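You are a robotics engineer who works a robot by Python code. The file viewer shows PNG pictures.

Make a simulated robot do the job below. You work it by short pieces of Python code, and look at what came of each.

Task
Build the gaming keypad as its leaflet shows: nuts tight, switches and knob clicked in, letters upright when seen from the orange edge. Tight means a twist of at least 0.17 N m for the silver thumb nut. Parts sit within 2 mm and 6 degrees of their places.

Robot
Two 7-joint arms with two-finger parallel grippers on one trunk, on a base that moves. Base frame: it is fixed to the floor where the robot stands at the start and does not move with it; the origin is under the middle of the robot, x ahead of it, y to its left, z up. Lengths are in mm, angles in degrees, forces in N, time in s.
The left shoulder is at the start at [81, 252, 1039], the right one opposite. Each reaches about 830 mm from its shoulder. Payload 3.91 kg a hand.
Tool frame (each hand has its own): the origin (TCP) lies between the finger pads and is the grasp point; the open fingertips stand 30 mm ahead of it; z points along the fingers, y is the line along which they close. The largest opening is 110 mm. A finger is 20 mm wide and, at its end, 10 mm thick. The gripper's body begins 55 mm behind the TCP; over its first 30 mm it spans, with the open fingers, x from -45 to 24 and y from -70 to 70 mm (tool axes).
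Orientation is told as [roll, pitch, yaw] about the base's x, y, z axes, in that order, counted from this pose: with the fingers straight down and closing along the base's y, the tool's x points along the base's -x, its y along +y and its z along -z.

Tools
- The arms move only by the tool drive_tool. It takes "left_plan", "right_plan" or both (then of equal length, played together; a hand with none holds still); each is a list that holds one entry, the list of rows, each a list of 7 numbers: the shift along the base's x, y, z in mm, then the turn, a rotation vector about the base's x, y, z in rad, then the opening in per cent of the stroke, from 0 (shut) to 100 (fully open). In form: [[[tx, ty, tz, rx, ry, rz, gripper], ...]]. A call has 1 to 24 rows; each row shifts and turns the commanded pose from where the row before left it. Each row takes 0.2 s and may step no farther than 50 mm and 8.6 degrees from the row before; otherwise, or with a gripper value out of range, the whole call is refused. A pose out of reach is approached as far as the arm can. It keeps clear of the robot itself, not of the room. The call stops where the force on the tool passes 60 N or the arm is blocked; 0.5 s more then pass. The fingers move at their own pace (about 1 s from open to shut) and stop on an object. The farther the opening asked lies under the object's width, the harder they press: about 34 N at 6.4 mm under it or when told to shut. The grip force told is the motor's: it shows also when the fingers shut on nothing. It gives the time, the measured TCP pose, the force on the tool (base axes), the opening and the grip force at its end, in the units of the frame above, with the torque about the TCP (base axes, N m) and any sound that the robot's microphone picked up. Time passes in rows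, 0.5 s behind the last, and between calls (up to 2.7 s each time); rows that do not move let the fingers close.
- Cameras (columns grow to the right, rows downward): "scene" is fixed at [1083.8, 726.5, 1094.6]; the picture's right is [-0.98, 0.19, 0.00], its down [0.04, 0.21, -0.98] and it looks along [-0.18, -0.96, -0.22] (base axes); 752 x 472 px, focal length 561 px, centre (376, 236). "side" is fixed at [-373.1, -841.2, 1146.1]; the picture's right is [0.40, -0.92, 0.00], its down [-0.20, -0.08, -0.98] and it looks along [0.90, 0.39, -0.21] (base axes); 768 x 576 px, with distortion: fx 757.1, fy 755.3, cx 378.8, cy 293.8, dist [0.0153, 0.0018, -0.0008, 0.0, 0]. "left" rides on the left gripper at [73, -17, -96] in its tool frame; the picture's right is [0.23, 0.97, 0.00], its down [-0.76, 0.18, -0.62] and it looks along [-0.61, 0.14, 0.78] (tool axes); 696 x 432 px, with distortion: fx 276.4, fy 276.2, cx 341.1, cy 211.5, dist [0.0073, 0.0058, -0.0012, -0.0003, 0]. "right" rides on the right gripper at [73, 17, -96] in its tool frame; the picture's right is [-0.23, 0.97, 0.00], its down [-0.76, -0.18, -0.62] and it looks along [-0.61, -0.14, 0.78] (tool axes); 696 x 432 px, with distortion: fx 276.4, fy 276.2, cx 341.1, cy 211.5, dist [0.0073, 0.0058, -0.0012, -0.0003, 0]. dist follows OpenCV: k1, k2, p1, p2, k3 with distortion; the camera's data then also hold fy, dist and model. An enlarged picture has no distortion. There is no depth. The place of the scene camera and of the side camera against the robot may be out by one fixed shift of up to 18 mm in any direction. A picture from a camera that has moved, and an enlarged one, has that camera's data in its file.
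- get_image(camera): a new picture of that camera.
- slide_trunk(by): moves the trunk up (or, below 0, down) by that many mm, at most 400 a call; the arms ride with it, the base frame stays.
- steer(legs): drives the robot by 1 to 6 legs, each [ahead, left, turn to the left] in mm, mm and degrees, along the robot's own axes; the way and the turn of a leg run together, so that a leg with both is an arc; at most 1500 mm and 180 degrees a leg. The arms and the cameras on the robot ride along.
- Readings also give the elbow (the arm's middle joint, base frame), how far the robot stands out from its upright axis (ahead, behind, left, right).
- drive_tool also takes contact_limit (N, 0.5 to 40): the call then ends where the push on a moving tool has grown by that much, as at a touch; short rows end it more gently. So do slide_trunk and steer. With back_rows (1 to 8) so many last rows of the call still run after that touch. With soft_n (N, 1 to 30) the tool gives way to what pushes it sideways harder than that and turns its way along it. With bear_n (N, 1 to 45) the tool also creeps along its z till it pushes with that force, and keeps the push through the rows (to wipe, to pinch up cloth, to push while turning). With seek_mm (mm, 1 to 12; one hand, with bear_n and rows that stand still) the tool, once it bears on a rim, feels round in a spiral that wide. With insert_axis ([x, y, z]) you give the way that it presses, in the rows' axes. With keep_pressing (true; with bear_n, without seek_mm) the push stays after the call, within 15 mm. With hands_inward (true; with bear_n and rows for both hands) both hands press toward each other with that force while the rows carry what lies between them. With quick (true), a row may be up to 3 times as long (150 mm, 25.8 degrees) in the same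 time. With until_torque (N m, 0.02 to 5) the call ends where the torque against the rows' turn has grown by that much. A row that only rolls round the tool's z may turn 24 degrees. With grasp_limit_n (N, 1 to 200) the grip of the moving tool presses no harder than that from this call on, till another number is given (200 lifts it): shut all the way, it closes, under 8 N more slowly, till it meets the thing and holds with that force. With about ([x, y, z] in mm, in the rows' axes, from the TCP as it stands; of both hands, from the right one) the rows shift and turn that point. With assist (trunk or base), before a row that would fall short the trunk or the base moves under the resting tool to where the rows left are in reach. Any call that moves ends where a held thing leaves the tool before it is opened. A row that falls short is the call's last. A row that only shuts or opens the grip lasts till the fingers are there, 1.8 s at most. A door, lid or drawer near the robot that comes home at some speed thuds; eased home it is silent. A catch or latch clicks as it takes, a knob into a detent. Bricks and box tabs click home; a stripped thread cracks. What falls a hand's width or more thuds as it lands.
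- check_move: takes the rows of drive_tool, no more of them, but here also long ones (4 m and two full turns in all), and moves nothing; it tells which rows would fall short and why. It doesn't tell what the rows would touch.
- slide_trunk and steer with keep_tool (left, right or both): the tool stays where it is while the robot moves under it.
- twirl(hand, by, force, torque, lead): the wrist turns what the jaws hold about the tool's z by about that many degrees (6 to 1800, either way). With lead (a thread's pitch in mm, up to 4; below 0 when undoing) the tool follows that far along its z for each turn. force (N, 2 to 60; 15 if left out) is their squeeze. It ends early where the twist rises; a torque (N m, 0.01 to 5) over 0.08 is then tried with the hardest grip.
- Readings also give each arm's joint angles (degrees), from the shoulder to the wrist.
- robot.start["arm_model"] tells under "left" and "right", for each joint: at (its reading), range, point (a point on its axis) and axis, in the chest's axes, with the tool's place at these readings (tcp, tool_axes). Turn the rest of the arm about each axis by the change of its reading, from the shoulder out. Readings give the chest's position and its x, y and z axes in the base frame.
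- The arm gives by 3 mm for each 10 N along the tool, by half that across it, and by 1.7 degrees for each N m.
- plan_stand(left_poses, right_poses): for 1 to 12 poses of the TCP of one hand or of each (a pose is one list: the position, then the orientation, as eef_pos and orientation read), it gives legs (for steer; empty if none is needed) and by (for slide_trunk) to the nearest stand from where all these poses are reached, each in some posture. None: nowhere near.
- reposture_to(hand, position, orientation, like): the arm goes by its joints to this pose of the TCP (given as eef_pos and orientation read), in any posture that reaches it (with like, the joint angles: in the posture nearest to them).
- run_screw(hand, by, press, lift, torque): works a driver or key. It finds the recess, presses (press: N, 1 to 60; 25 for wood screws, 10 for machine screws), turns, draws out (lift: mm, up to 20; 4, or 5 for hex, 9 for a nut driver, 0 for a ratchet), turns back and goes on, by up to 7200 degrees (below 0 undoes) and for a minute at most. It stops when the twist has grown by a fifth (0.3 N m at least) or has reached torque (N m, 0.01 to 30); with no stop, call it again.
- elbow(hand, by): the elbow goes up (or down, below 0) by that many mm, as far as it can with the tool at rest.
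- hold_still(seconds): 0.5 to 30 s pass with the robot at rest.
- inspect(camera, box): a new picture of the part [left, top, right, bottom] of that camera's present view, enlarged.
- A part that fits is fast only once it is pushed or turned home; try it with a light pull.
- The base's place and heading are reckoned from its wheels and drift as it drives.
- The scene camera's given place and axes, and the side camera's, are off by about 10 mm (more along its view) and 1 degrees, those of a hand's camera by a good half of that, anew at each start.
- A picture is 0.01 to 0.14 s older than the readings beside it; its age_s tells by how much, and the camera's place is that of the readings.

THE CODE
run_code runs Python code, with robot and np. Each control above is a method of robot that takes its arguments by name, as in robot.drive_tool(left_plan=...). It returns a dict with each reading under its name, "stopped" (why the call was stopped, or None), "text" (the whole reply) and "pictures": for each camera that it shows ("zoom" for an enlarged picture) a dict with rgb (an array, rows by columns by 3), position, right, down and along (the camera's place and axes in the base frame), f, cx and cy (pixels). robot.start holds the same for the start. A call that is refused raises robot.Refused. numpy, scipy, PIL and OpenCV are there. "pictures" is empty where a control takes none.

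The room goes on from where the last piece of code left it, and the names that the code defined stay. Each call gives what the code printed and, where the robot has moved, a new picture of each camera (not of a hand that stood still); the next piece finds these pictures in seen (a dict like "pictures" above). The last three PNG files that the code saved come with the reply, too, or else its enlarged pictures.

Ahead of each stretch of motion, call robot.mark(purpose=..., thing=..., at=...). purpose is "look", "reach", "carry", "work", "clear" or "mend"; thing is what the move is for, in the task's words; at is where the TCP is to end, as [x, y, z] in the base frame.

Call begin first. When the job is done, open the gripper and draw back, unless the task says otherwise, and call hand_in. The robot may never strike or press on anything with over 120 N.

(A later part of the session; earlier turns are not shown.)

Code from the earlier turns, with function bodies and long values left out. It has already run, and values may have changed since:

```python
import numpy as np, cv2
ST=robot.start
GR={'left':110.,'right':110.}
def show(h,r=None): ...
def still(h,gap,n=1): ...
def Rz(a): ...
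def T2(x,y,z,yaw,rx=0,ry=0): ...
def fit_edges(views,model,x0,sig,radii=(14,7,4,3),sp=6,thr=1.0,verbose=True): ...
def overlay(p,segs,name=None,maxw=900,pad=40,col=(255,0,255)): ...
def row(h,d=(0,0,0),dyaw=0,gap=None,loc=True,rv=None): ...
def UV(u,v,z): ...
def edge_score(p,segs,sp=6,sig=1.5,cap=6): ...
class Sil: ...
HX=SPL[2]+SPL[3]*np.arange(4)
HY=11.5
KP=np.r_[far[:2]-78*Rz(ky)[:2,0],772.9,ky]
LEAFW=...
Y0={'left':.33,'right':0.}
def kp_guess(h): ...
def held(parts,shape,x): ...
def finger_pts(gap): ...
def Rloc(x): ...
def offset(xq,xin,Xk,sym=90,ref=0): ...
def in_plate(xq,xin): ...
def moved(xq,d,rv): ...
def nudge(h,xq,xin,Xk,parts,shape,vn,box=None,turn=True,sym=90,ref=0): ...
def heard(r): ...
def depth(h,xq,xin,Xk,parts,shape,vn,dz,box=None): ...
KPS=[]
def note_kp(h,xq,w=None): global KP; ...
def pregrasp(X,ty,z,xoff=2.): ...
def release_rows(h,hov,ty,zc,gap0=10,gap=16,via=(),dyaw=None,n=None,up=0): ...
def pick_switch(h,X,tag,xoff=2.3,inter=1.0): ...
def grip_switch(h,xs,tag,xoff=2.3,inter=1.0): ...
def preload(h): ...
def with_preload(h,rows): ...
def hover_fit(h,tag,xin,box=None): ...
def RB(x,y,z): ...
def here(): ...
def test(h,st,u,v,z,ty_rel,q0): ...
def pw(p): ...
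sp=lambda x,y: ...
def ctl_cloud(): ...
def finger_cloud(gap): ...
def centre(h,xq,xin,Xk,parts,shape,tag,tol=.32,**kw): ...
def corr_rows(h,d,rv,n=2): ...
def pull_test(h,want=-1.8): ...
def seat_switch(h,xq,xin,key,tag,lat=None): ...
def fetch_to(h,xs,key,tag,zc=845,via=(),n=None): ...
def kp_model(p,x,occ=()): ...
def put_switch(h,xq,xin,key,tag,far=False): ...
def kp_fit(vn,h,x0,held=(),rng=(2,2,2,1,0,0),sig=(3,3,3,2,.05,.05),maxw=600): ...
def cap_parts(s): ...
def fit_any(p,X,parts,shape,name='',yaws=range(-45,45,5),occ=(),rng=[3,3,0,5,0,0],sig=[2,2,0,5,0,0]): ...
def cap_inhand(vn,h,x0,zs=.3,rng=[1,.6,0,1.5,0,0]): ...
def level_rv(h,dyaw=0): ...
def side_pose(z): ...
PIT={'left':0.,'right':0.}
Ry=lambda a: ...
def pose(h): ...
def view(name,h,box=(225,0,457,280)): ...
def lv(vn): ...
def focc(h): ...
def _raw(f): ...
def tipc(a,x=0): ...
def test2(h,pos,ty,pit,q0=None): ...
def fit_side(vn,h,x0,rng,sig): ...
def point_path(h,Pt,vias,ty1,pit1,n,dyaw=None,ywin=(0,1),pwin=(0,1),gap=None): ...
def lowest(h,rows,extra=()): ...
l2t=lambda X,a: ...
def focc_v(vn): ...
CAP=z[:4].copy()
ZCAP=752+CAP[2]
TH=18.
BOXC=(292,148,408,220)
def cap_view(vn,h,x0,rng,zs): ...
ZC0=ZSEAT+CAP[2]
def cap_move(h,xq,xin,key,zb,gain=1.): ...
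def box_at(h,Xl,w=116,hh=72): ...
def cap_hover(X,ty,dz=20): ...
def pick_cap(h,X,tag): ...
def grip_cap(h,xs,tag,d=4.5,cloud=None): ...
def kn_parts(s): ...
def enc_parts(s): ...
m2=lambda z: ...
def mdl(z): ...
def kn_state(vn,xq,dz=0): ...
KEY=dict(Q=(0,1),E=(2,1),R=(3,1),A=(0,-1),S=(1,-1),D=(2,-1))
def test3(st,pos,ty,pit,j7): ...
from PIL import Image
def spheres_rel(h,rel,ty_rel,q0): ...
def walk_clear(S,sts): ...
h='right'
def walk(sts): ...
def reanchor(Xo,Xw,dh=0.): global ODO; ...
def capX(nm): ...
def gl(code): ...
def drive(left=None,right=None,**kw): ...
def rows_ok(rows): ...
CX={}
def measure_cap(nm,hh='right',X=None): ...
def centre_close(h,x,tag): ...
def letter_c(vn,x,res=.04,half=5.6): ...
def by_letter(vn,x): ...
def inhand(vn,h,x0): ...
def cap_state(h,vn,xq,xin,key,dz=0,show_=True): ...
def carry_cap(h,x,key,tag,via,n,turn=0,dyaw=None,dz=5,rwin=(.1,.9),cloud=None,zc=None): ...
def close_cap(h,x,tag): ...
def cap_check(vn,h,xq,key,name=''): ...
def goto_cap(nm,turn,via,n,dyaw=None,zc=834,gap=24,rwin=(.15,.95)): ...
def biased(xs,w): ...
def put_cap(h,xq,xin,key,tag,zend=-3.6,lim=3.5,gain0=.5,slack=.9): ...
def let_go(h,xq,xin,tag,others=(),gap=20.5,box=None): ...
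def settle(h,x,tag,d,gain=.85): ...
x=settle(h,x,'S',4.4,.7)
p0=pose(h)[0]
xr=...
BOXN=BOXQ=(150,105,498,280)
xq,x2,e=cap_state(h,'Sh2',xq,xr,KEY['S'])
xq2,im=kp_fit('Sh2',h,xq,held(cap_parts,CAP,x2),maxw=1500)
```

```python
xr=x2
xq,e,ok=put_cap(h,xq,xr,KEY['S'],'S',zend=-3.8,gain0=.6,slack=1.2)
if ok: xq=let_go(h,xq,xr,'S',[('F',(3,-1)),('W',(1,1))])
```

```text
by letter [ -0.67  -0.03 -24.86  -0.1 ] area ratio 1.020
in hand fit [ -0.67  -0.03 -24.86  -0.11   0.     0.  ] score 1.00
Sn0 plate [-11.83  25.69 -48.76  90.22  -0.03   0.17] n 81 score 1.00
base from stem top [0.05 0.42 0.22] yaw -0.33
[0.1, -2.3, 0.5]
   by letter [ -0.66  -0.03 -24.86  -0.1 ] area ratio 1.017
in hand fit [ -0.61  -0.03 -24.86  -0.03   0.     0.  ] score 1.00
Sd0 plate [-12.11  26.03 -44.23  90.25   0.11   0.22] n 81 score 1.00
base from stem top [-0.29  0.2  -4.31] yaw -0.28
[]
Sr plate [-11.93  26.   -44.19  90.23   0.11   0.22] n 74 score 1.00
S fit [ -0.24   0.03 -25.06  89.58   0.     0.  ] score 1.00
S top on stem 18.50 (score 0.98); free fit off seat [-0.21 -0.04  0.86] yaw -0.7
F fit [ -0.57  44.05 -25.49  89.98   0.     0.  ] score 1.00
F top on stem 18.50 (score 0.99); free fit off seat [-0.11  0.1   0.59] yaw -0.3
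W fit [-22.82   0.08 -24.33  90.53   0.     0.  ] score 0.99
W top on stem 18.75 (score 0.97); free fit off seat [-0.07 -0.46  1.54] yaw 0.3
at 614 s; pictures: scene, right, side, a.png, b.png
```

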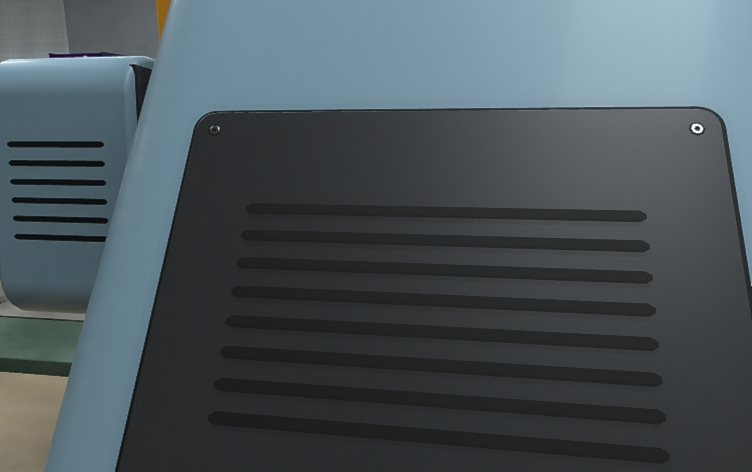

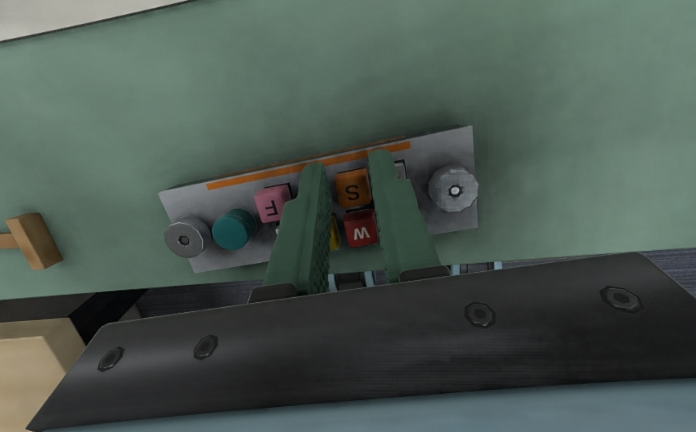

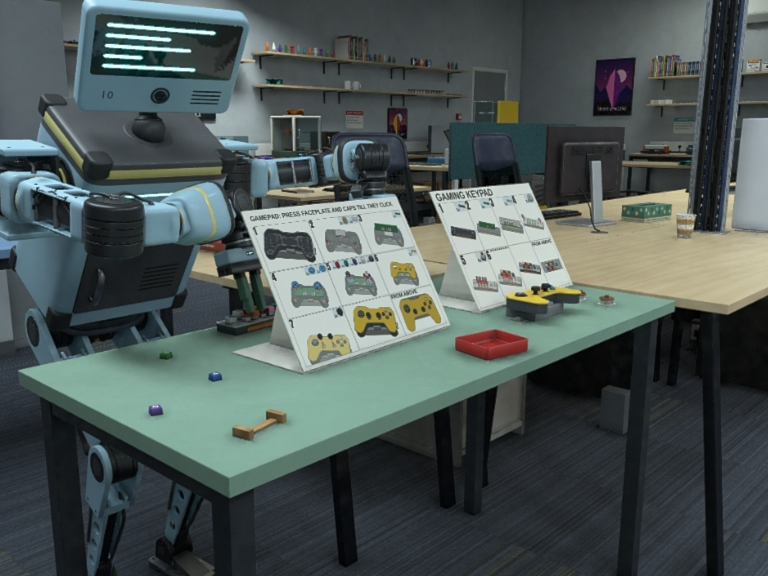

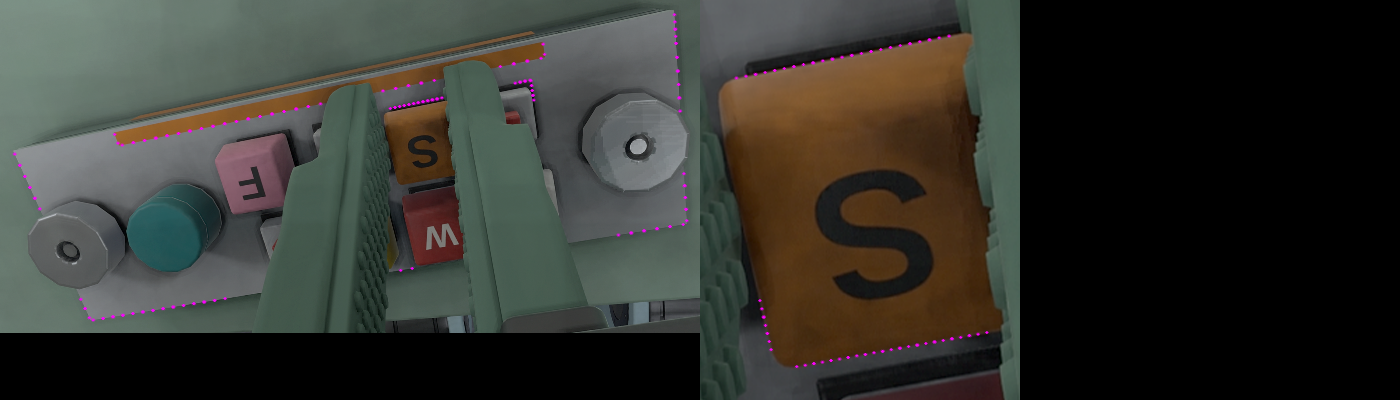

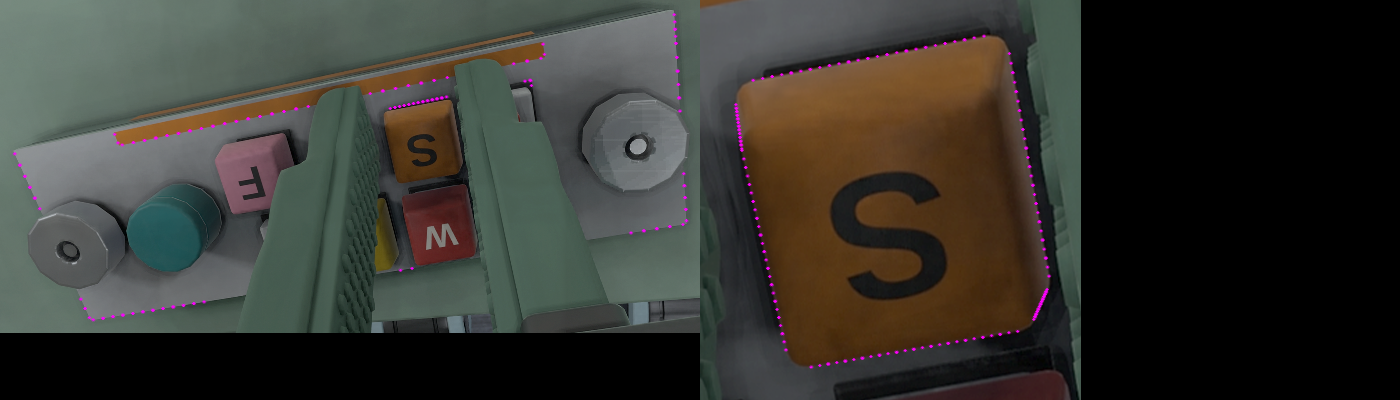

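```python
CX['D']=capX('D');print(CX['D'])
xs=goto_cap('D',90,[UV(300,85,836),UV(130,215,830),UV(62,330,822)],20,dyaw=69,rwin=(.2,.95))
```

```text
[ 409.51 -137.46  763.18   50.3 ]
turn 69 low [50.9, 52.3, 52.7, 53.0, 53.4, 53.8, 53.5, 52.6] [-5.5  1.9 16. ]
room (np.float64(70.4), 8)
clearance {'left': (85, 0, 25), 'right': (71, 8, 15), 'between': (230, 0)} q end {'left': [119.0, 100.0, -75.0, 125.0, -83.0, 98.0, -60.0], 'right': [115.0, 39.0, -81.0, 56.0, -82.0, 80.0, -59.0]}
every row is in reach
max row 31.3 4.59 n 23
right t 619.1 pos [ 409.74 -138.17  810.94] ori [ -0.08   0.18 140.45] F [0.5, 0.0, 0.4] T [0.01, 0.02, -0.02] gap 23.5 0.0 q [115.5, 39.8, -82.1, 56.4, -81.2, 79.1, -58.8] elbow [429.9, 201.9, 1003.9] | stopped: None
D fit [ -3.29   0.48 -48.23  -0.51   0.     0.  ] score 0.97
letter yaw in hand 90.0
letter (array([-0.07, -0.31]), np.float64(35.72))
at 619 s; pictures: scene, right, side, b.png
```

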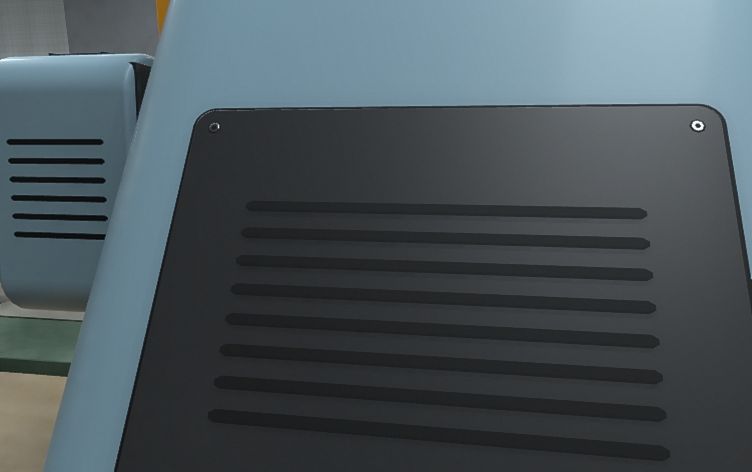

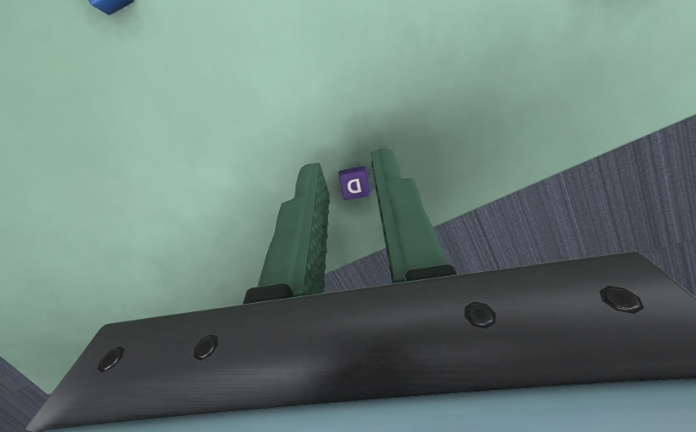

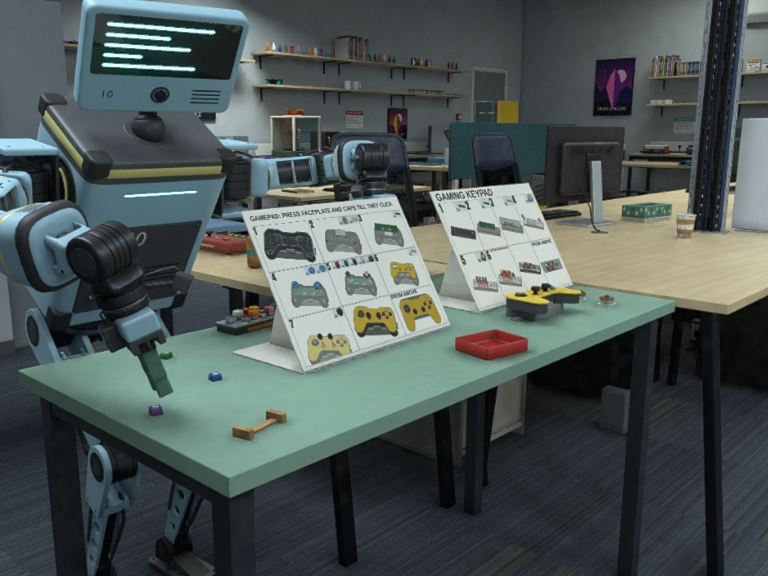

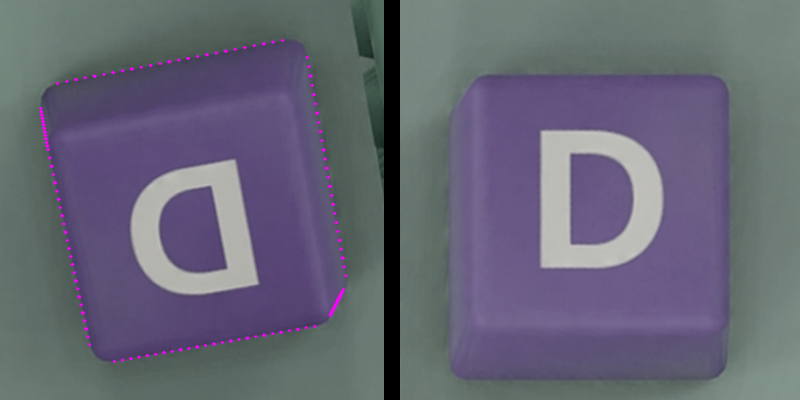

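```python
x=grip_cap(h,xs,'D',d=2.6,cloud=LEAFW);print('z by arm',ZCAP-pose(h)[0][2])
e=tipc(TH,-10)-x[:3]
if not(2.9<-e[2]<3.6 and np.abs(e[:2]).max()<.8): x=settle(h,x,'D',3.1,.7);e=tipc(TH,-10)-x[:3]
if 2.7<-e[2]<3.8 and np.abs(e[:2]).max()<.9: xr,ok=close_cap(h,x,'D')
```

```text
room (np.float64(214.9), 3)
Do fit [ -0.46   0.05 -27.94   0.09   0.     0.  ] score 0.94
   corner from top centre [-0.35 -0.05 -1.92]
z by arm -26.531294570091518
Do fit [ -1.2   -0.37 -26.51   0.21   0.     0.  ] score 0.96
   corner from top centre [ 0.39  0.37 -3.36]
z by arm -25.566468441036363
right t 623.2 pos [ 407.09 -134.79  792.75] ori [ -0.1    0.03 139.94] F [-1.1, 0.1, -0.9] T [0.01, 0.02, -0.02] gap 15.1 9.2 q [113.6, 39.7, -82.1, 55.8, -81.6, 77.3, -59.2] elbow [428.0, 202.5, 992.2] | stopped: None
   by letter [ -1.32  -0.01 -26.51   0.21] area ratio 0.975
in hand fit [ -1.27  -0.01 -26.51   0.27   0.     0.  ] score 0.95
held True [0.11, 0.41, -0.36] corner [ 0.51  0.01 -3.36]
at 623 s; pictures: scene, right, side, a.png, c.png
```

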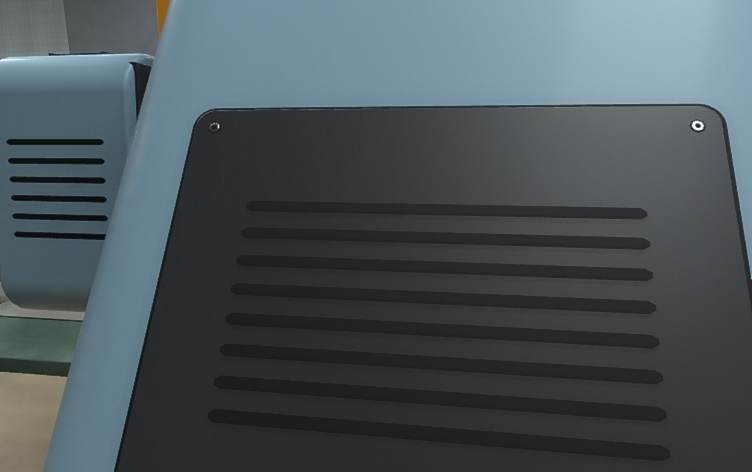

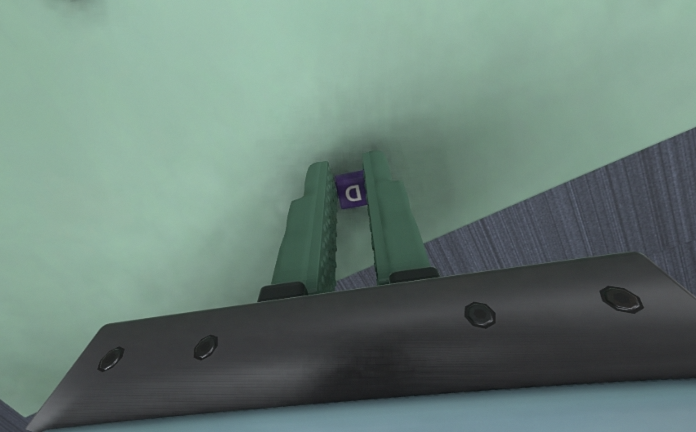

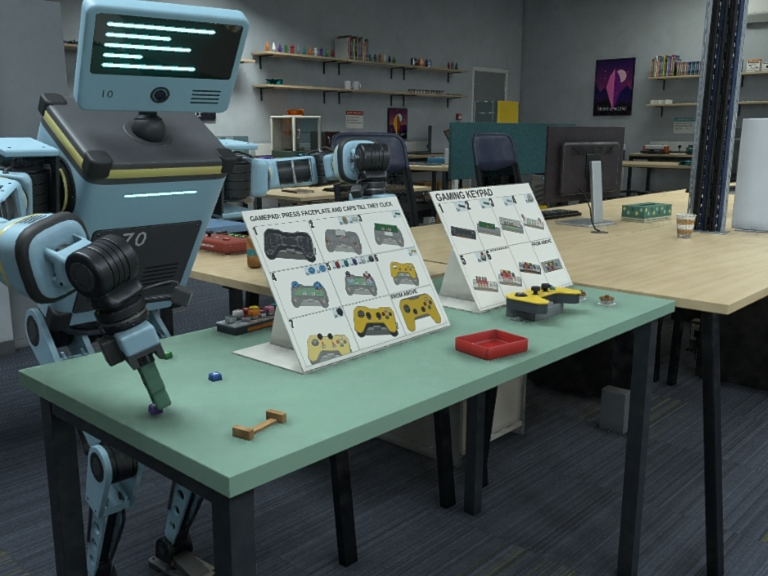

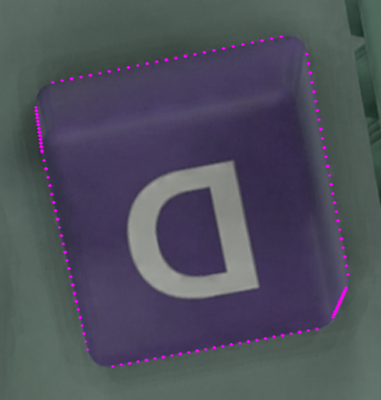

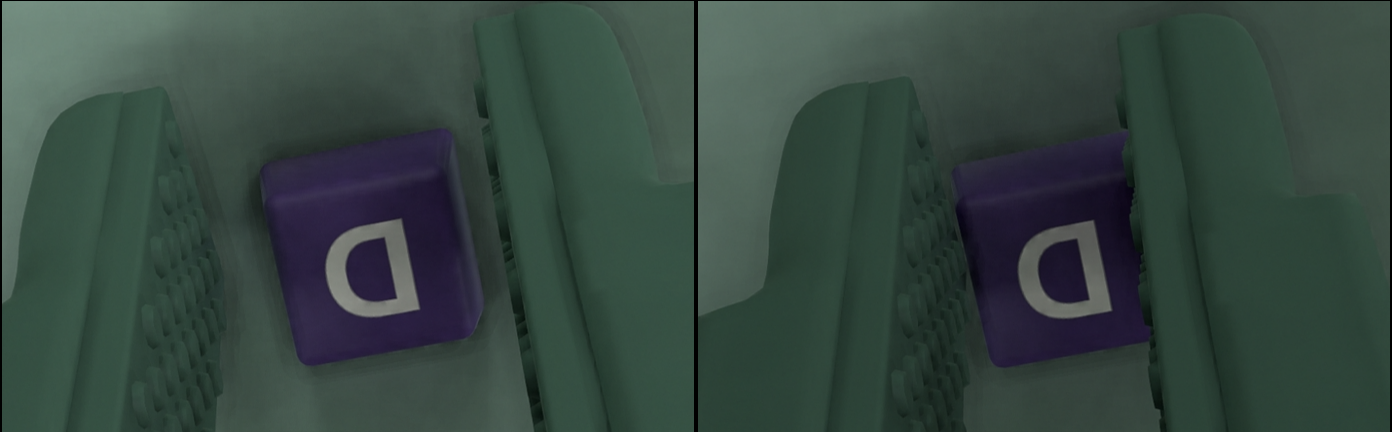

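```python
view('Dc2',h,BOXC);x2,im=inhand('Dc2',h,xr)
if np.abs(x2[:2]-xr[:2]).max()<.15:
    p0=pose(h)[0]
    xq,xr=carry_cap(h,x2,KEY['D'],'D',[p0+[0,0,22],UV(125,215,818),UV(250,85,828),UV(360,72,840)],24,turn=90,dyaw=-68,dz=5,zc=840,rwin=(.08,.9))
```

```text
by letter [ -1.32  -0.01 -26.51   0.27] area ratio 0.975
in hand fit [ -1.27  -0.01 -26.51   0.26   0.     0.  ] score 0.96
room (np.float64(91.8), 22) turn -69
clearance {'left': (86, 0, 10), 'right': (92, 22, 15), 'between': (210, 24)} q end {'left': [119.0, 100.0, -75.0, 125.0, -84.0, 97.0, -60.0], 'right': [114.0, -2.0, -87.0, 109.0, -116.0, 100.0, 103.0]}
max row 28.3 3.49 n 27
right t 629.1 pos [905.59 -39.12 826.2 ] ori [ 0.13  0.   71.48] F [-0.7, 0.5, -0.9] T [0.0, -0.02, 0.02] gap 15.1 8.8 q [117.0, -1.8, -89.7, 108.7, -113.7, 97.5, 104.3] elbow [617.2, 60.2, 993.3] | stopped: None
   by letter [ -1.27  -0.   -26.51   0.26] area ratio 0.951
in hand fit [ -1.26  -0.   -26.51   0.03   0.     0.  ] score 0.99
Dh plate [-10.86   2.51 -53.24  90.06  -0.08  -0.09] n 169 score 0.98
off stem [1.44 1.88 3.13] yaw -0.03508638960614974
at 629 s; pictures: scene, right, side, b.png
```

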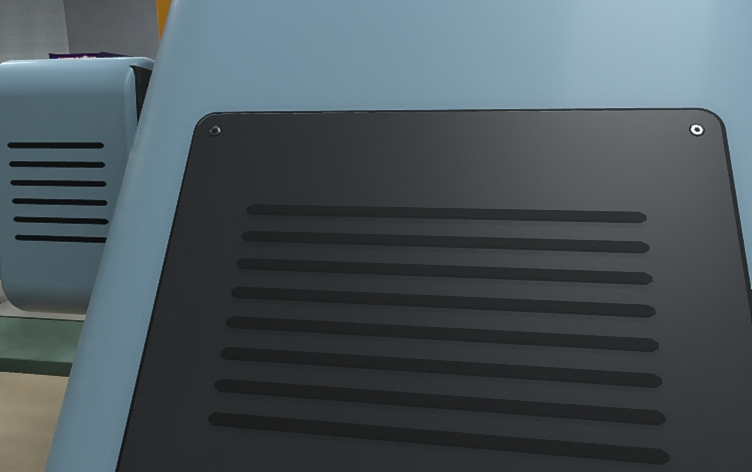

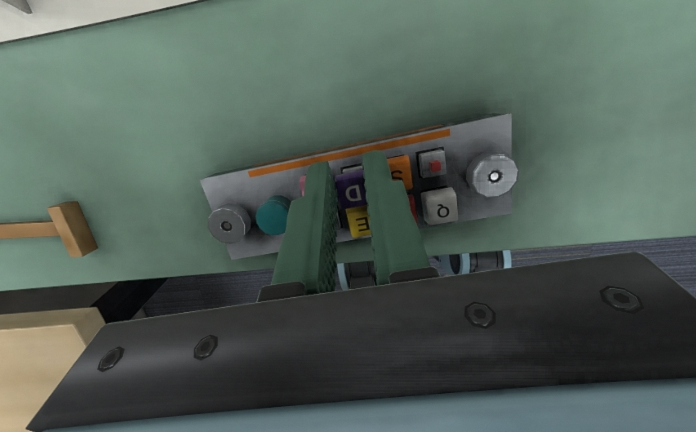

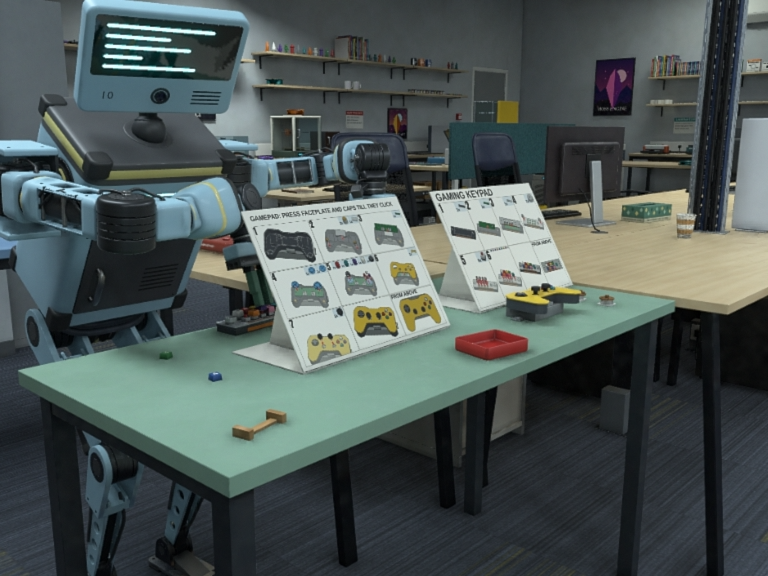

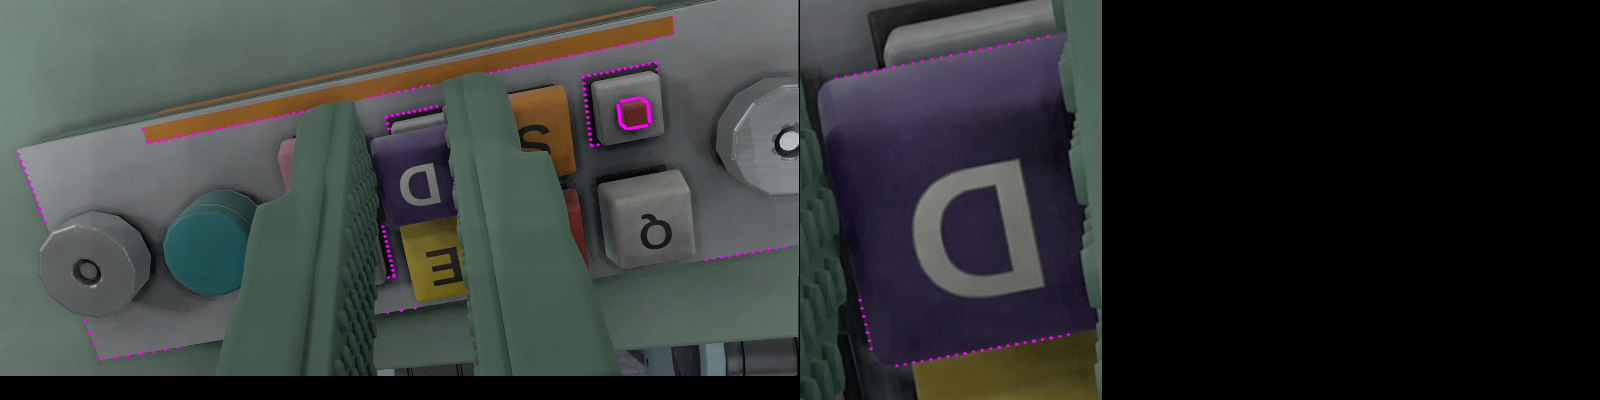

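```python
BOXN=BOXQ=(185,95,533,270)
xq,e,ok=put_cap(h,xq,xr,KEY['D'],'D',zend=-1.6,gain0=.65,slack=.7,lim=2.5);print(ok)
print('corner over plate',in_plate(xq,tipc(TH,-10))[2]);show(h)
```

```text
by letter [ -1.31  -0.01 -26.51   0.03] area ratio 0.958
in hand fit [ -1.29  -0.01 -26.51  -0.13   0.     0.  ] score 0.99
Dn0 plate [-12.03   3.36 -52.31  90.57  -0.12  -0.15] n 175 score 0.99
base from stem top [0.53 0.75 2.19] yaw -0.70
[-0.6, 0.0, 2.5]
   by letter [ -1.18  -0.01 -26.51   0.03] area ratio 0.984
in hand fit [ -1.15  -0.01 -26.51   0.38   0.     0.  ] score 0.83
Dd0 plate [-13.93   4.11 -48.32  90.51  -0.2   -0.36] n 159 score 0.92
base from stem top [-0.18 -1.29 -1.8 ] yaw -0.13
True
corner over plate 18.44001721994959
right t 631.2 pos [903.14 -41.7  821.22] ori [ 0.13 -0.17 71.09] F [-0.6, 0.0, 2.5] T [0.04, 0.0, 0.02] gap 15.1 8.9 q [116.6, -1.5, -90.1, 108.2, -114.1, 97.1, 104.1] elbow [620.4, 60.5, 993.1] | stopped: None
at 631 s; pictures: scene, right, side, a.png
```

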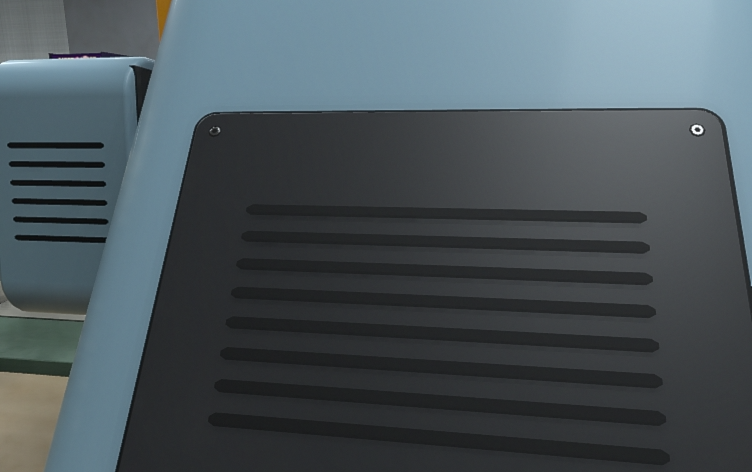

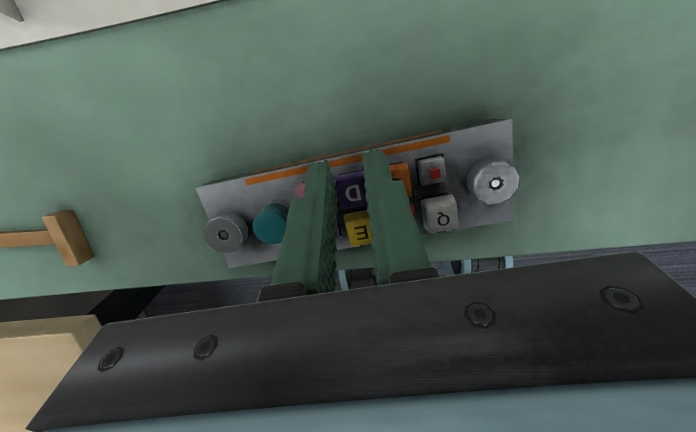

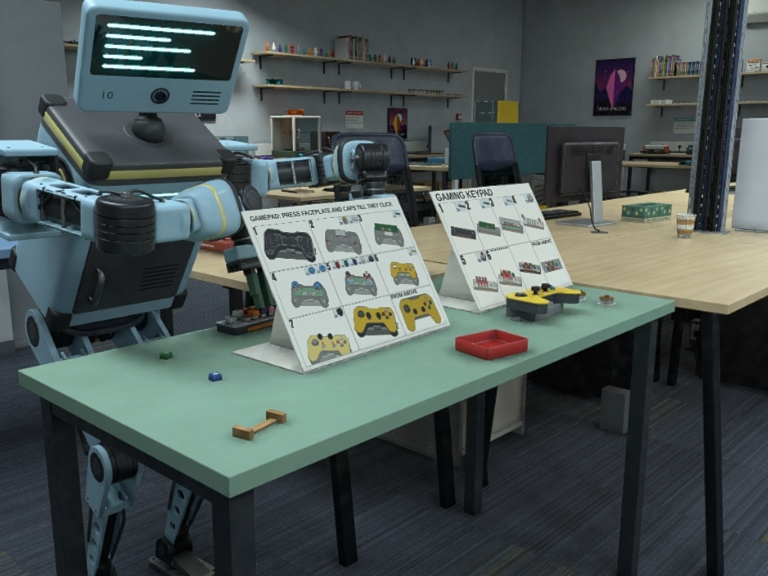

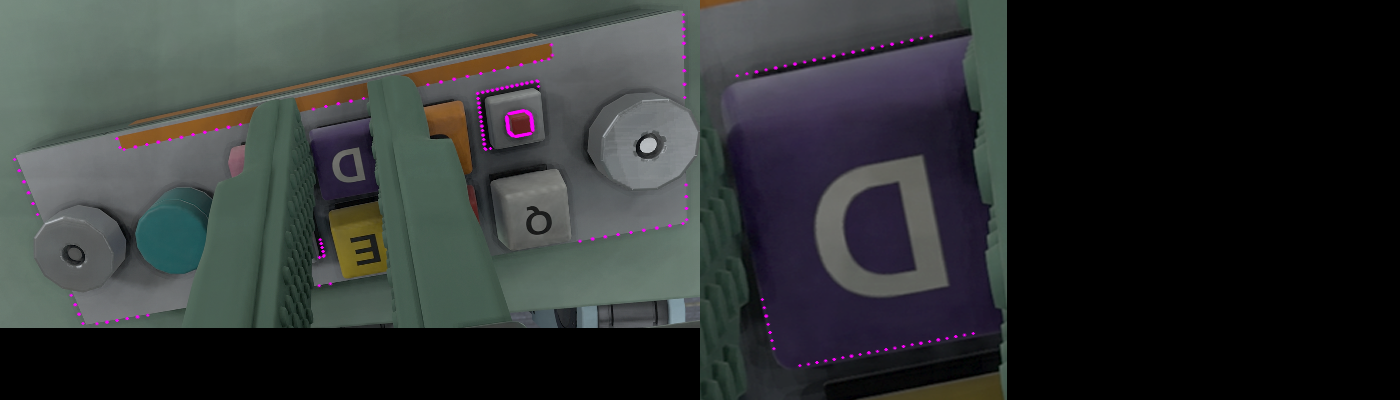

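```python
def cap_tilt(vn,x0,xq,key):
    p_=lv(vn);x=np.array(x0,float);piv=tipc(TH,-10)+[0,0,0];best=None
    view_occ=focc_v(vn)
    for a in np.arange(-10,10.1,1):
        xt=x.copy();xt[5]=a;c=np.array([x[0],x[1],piv[2]]);xt[:3]=c+Ry(a)@(x[:3]-c)
        Rm=Rloc(xt);oc=[((q_-xt[:3])@Rm,r_) for q_,r_ in view_occ];g=Sil(cap_parts,CAP,(p_['position']-xt[:3])@Rm,oc)(CAP)
        s_=edge_score(p_,T2(*xt)(g),sp=3,sig=2)
        if best is None or s_>best[0]: best=(s_,xt,g)
    s_,xt,g=best
    xf=fit_edges([p_],lambda x:[T2(*x)(g)],xt,[.5,0,0.05,2,0,5],radii=(3,2,2),sp=2,thr=.5,verbose=False)
    base=T2(*xf)([0,0,-CAP[2]]);st0=np.array([HX[key[0]],key[1]*HY,ZC0-CAP[2]])
    print('tilt',xt[5],xf,'score %.2f'%edge_score(p_,T2(*xf)(g),sp=3),'base centre off stem top',in_plate(xq,base)-st0);return xf,overlay(p_,T2(*xf)(g),maxw=600,pad=40)
view('Dt',h,BOXC);xf,im=cap_tilt('Dt',[-1.31,-.01,-26.51,.03,0,0],xq,KEY['D'])
xq2,im2=kp_fit('Dd0',h,xq,held(cap_parts,CAP,xr),maxw=1400);print(in_plate(xq2,xr)-[HX[2],-HY,ZC0])
Image.fromarray(im).save('a.png');Image.fromarray(im2).save('b.png')
```

```text
tilt 2.0 [ -1.33  -0.01 -26.49   0.1    0.     1.65] score 0.96 base centre off stem top [-0.24 -0.78 -1.78]
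Dd0 plate [-14.05   3.96 -48.96  90.52  -0.16  -0.15] n 160 score 0.99
[-0.09 -1.3  -1.17]
at 631 s; pictures: a.png, b.png
```

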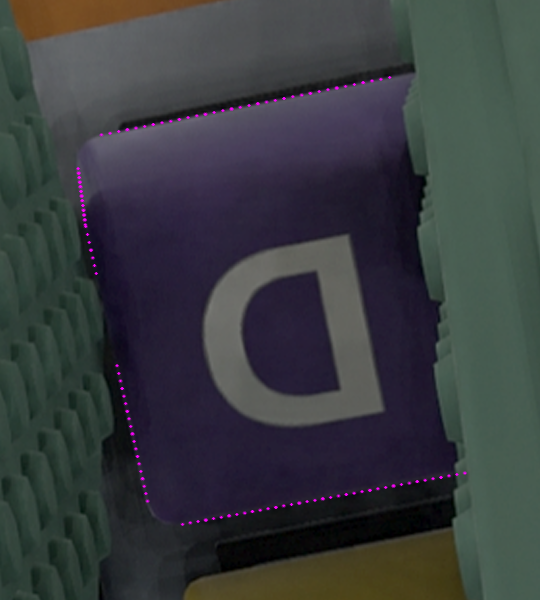

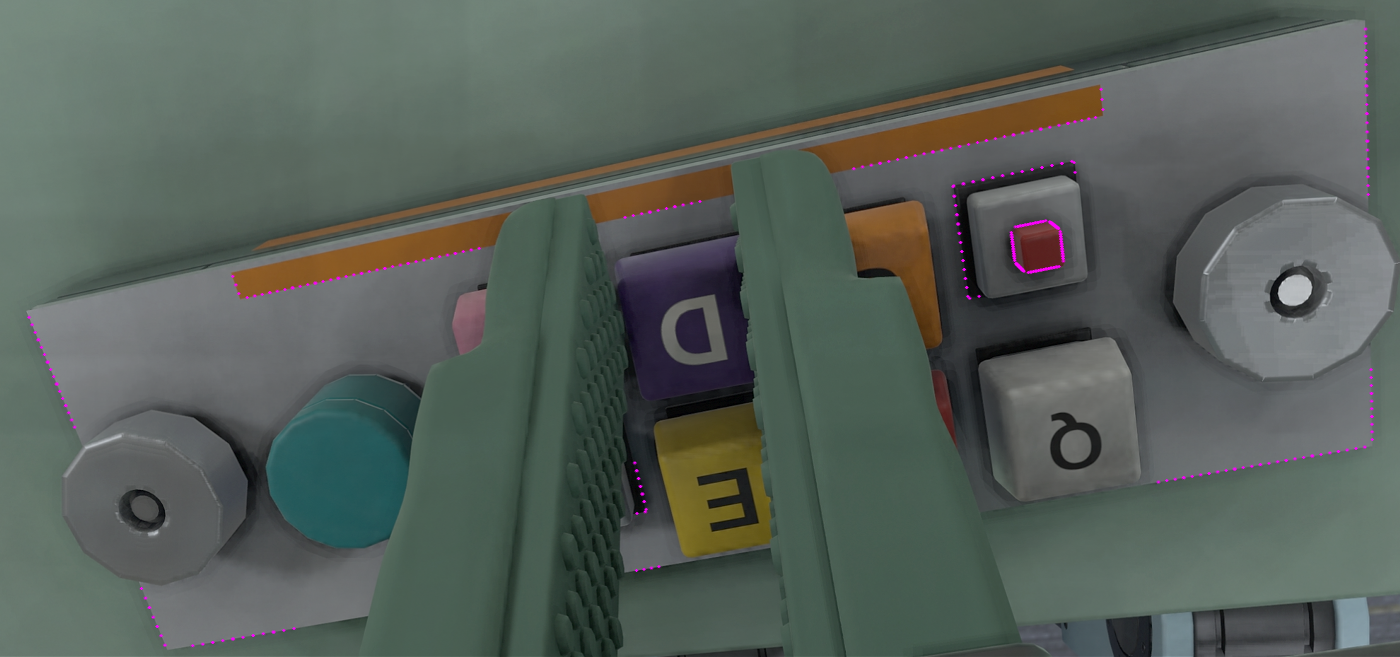

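```python
xq=xq2
robot.mark(purpose='carry',thing='D cap',at=list(map(float,pose(h)[0]+Rz(KP[3])@[.1,1.1,0])))
r=drive(right=[row(h,Rz(KP[3])@[.1,1.0,.4],loc=False)]+still(h,0,2));show(h);print(ST['right_mean force'])
xq,x2,e=cap_state(h,'Dd1',xq+[.9,0,0,0,0,0],xr,KEY['D']);xq,im2=kp_fit('Dd1',h,xq,held(cap_parts,CAP,xr),maxw=1400)
view('Dt',h,BOXC);xf,im=cap_tilt('Dt',[-1.31,-.01,-26.51,.03,0,0],xq,KEY['D']);print('corner over plate',in_plate(xq,tipc(TH,-10))[2])
```

```text
right t 631.9 pos [903.04 -41.83 821.11] ori [ 0.14 -0.16 71.04] F [-0.2, 0.3, -0.3] T [0.02, 0.02, -0.02] gap 15.1 8.3 q [116.6, -1.5, -90.1, 108.3, -114.2, 97.1, 104.2] elbow [620.4, 60.5, 993.1] | stopped: None
[-0.23, 0.55, 0.16]
   by letter [ -1.12  -0.01 -26.51   0.03] area ratio 0.992
in hand fit [ -1.4   -0.01 -26.51  -0.75   0.     0.  ] score 0.95
Dd1 plate [-14.15   4.   -48.82  90.56  -0.15  -0.17] n 161 score 0.99
base from stem top [-0.14 -1.54 -1.31] yaw -1.31
Dd1 plate [-14.15   4.   -48.82  90.56  -0.15  -0.17] n 161 score 0.99
tilt 3.0 [ -1.27  -0.01 -26.49   0.08   0.     2.89] score 0.98 base centre off stem top [-0.17 -0.8  -1.28]
corner over plate 18.93416527629796
at 632 s; pictures: scene, side, a.png
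```

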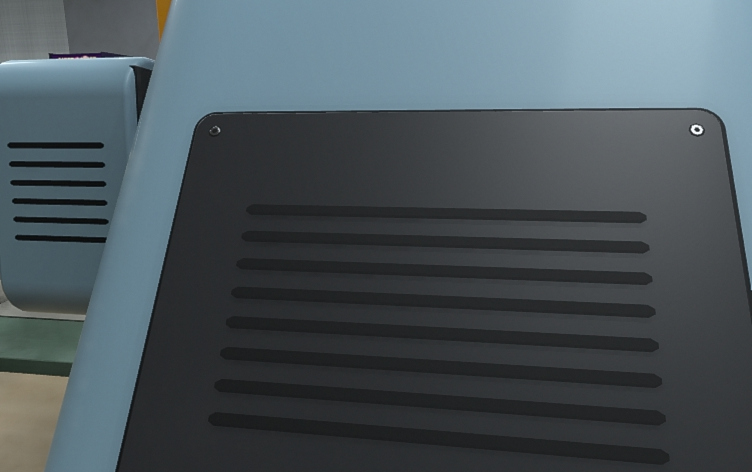

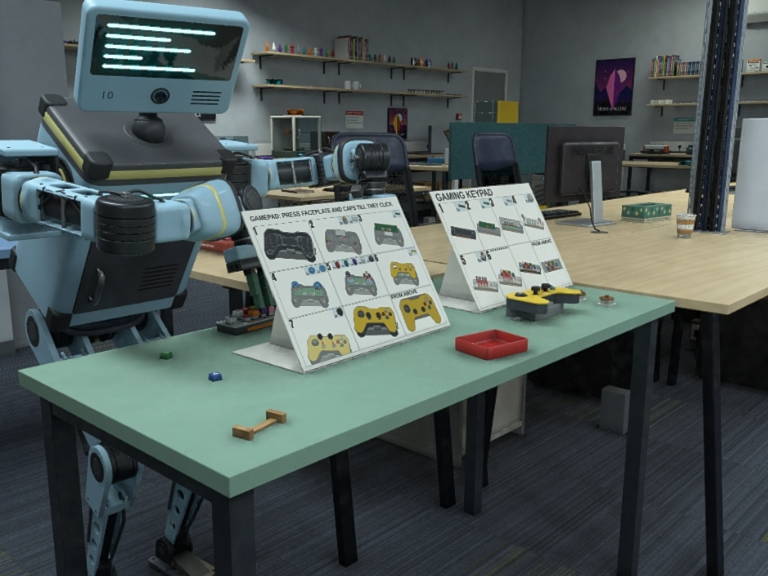

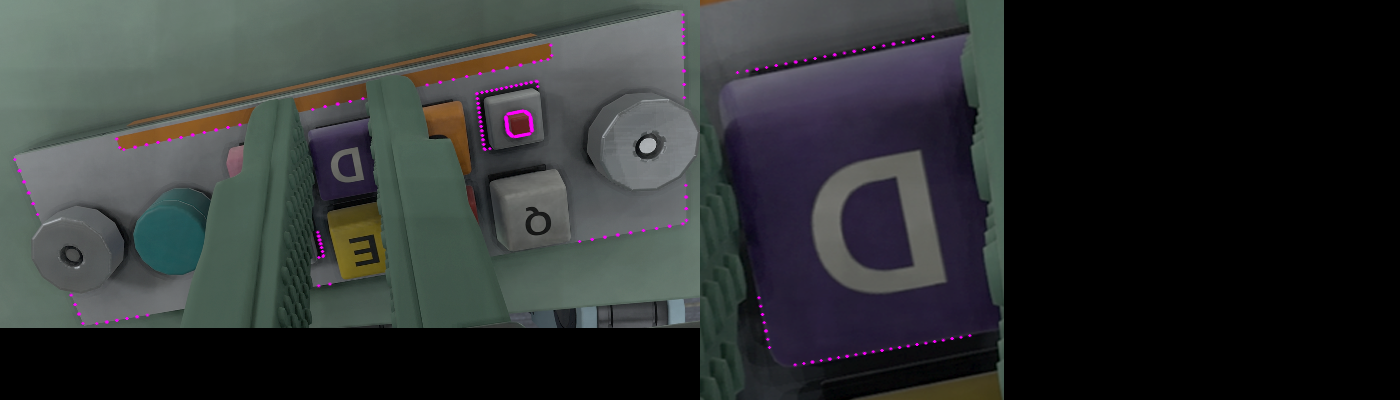

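```python
r=drive(right=[row(h,Rz(KP[3])@[.1,1.1,0],loc=False)]+still(h,0,2));show(h);print(ST['right_mean force'])
xq,x2,e=cap_state(h,'Dd2',xq+[.9,0,0,0,0,0],xr,KEY['D']);xq,im2=kp_fit('Dd2',h,xq,held(cap_parts,CAP,xr),maxw=1400)
view('Dt',h,BOXC);xf,im=cap_tilt('Dt',[-1.31,-.01,-26.51,.03,0,0],xq,KEY['D']);print('corner over plate',in_plate(xq,tipc(TH,-10))[2])
```

```text
right t 632.6 pos [903.35 -40.18 821.47] ori [ 0.07 -0.07 70.98] F [-0.1, -0.5, -0.4] T [-0.03, 0.02, -0.02] gap 15.1 8.9 q [116.6, -1.5, -90.1, 108.6, -114.2, 97.2, 104.5] elbow [620.4, 60.5, 993.1] | stopped: None
[-0.01, -0.58, 0.29]
   by letter [ -1.12  -0.   -26.51   0.03] area ratio 0.982
in hand fit [ -1.37  -0.   -26.51  -1.35   0.     0.  ] score 0.94
Dd2 plate [-12.82   4.24 -48.88  90.58  -0.06  -0.13] n 171 score 1.00
base from stem top [-0.39 -0.18 -1.23] yaw -1.92
Dd2 plate [-12.82   4.24 -48.88  90.58  -0.06  -0.13] n 171 score 1.00
tilt 3.0 [ -1.67  -0.01 -26.51   0.49   0.    -2.07] score 0.95 base centre off stem top [-0.41 -0.03 -1.22]
corner over plate 19.013088263878295
at 633 s; pictures: scene, side, a.png
```

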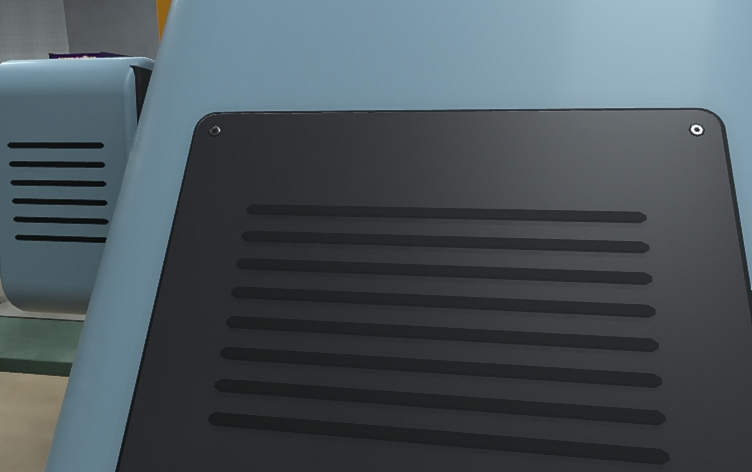

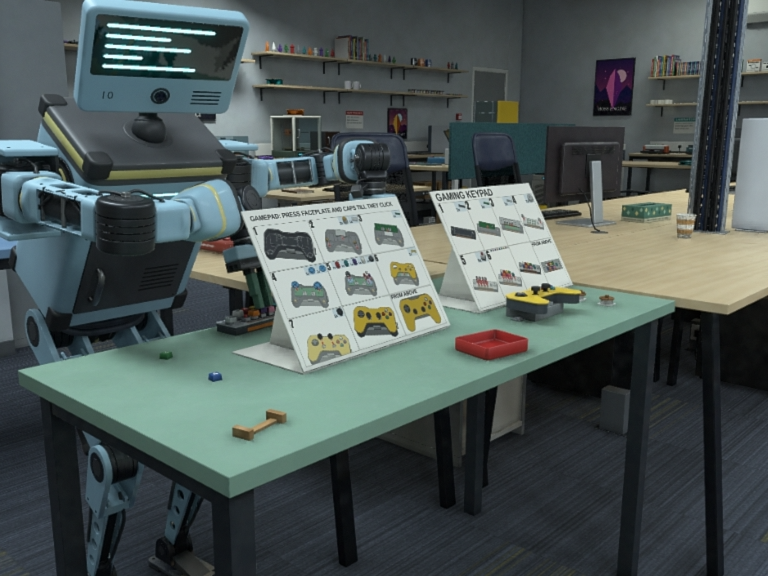

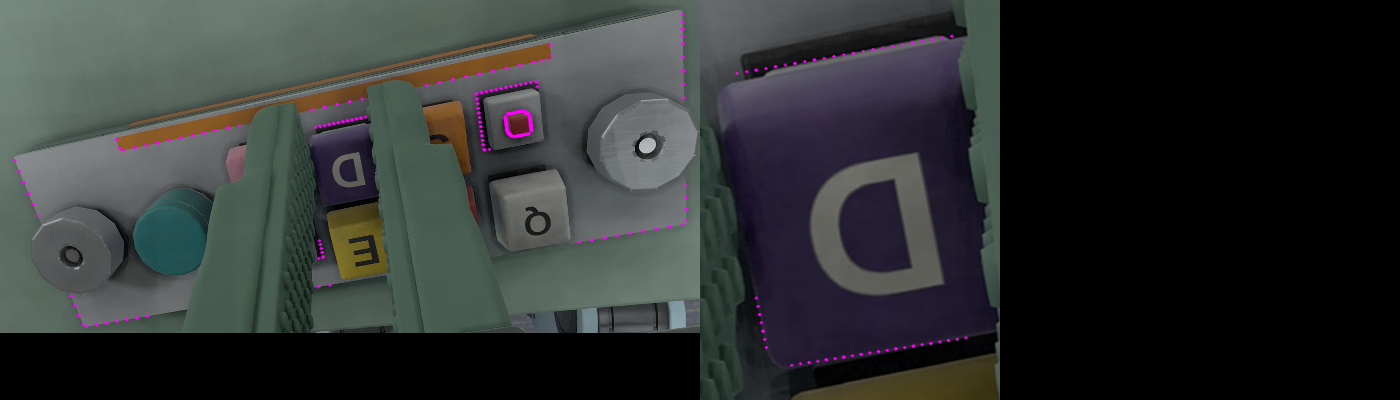

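```python
r=drive(right=[row(h,Rz(KP[3])@[.25,0,-.4],loc=False),row(h,(0,0,-.4)),row(h,(0,0,-.4))]+still(h,0,2),contact_limit=2.2);show(h)
xq,x2,e=cap_state(h,'Dd3',xq+[0,0,.9,0,0,0],xr,KEY['D']);xq,im2=kp_fit('Dd3',h,xq,held(cap_parts,CAP,xr),maxw=1400)
print('top centre',in_plate(xq,x2)-[HX[2],-HY,ZC0],'corner over plate',in_plate(xq,tipc(TH,-10))[2],ST.get('right_mean force'))
```

```text
STOPPED stopped in row 3 (right hand): the force on the tool changed by as much as was asked; the commanded pose now lies on the row's line, as far along as the tool got
right t 633.7 pos [903.33 -40.73 823.47] ori [ 0.2   0.01 71.02] F [-1.1, 0.2, 0.4] T [-0.03, 0.01, 0.0] gap 15.1 8.7 q [116.6, -1.6, -90.2, 108.4, -114.2, 97.2, 104.4] elbow [620.4, 60.5, 993.1] | stopped: stopped in row 3 (right hand): the force on the tool changed by as much as was asked; the commanded pose now lies on the row's line, as far along as the tool got
   by letter [ -1.12  -0.01 -26.51   0.03] area ratio 0.983
in hand fit [ -1.28  -0.01 -26.51  -2.01   0.     0.  ] score 0.73
Dd3 plate [-13.11   3.55 -48.49  90.52  -0.02  -0.2 ] n 170 score 0.99
base from stem top [ 0.34 -0.47 -1.61] yaw -2.53
Dd3 plate [-13.12   3.55 -48.49  90.52  -0.02  -0.2 ] n 171 score 0.99
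top centre [ 0.34 -0.47 -1.61] corner over plate 18.63341934765474 [-0.01, -0.58, 0.29]
at 634 s; pictures: scene, side, a.png
```

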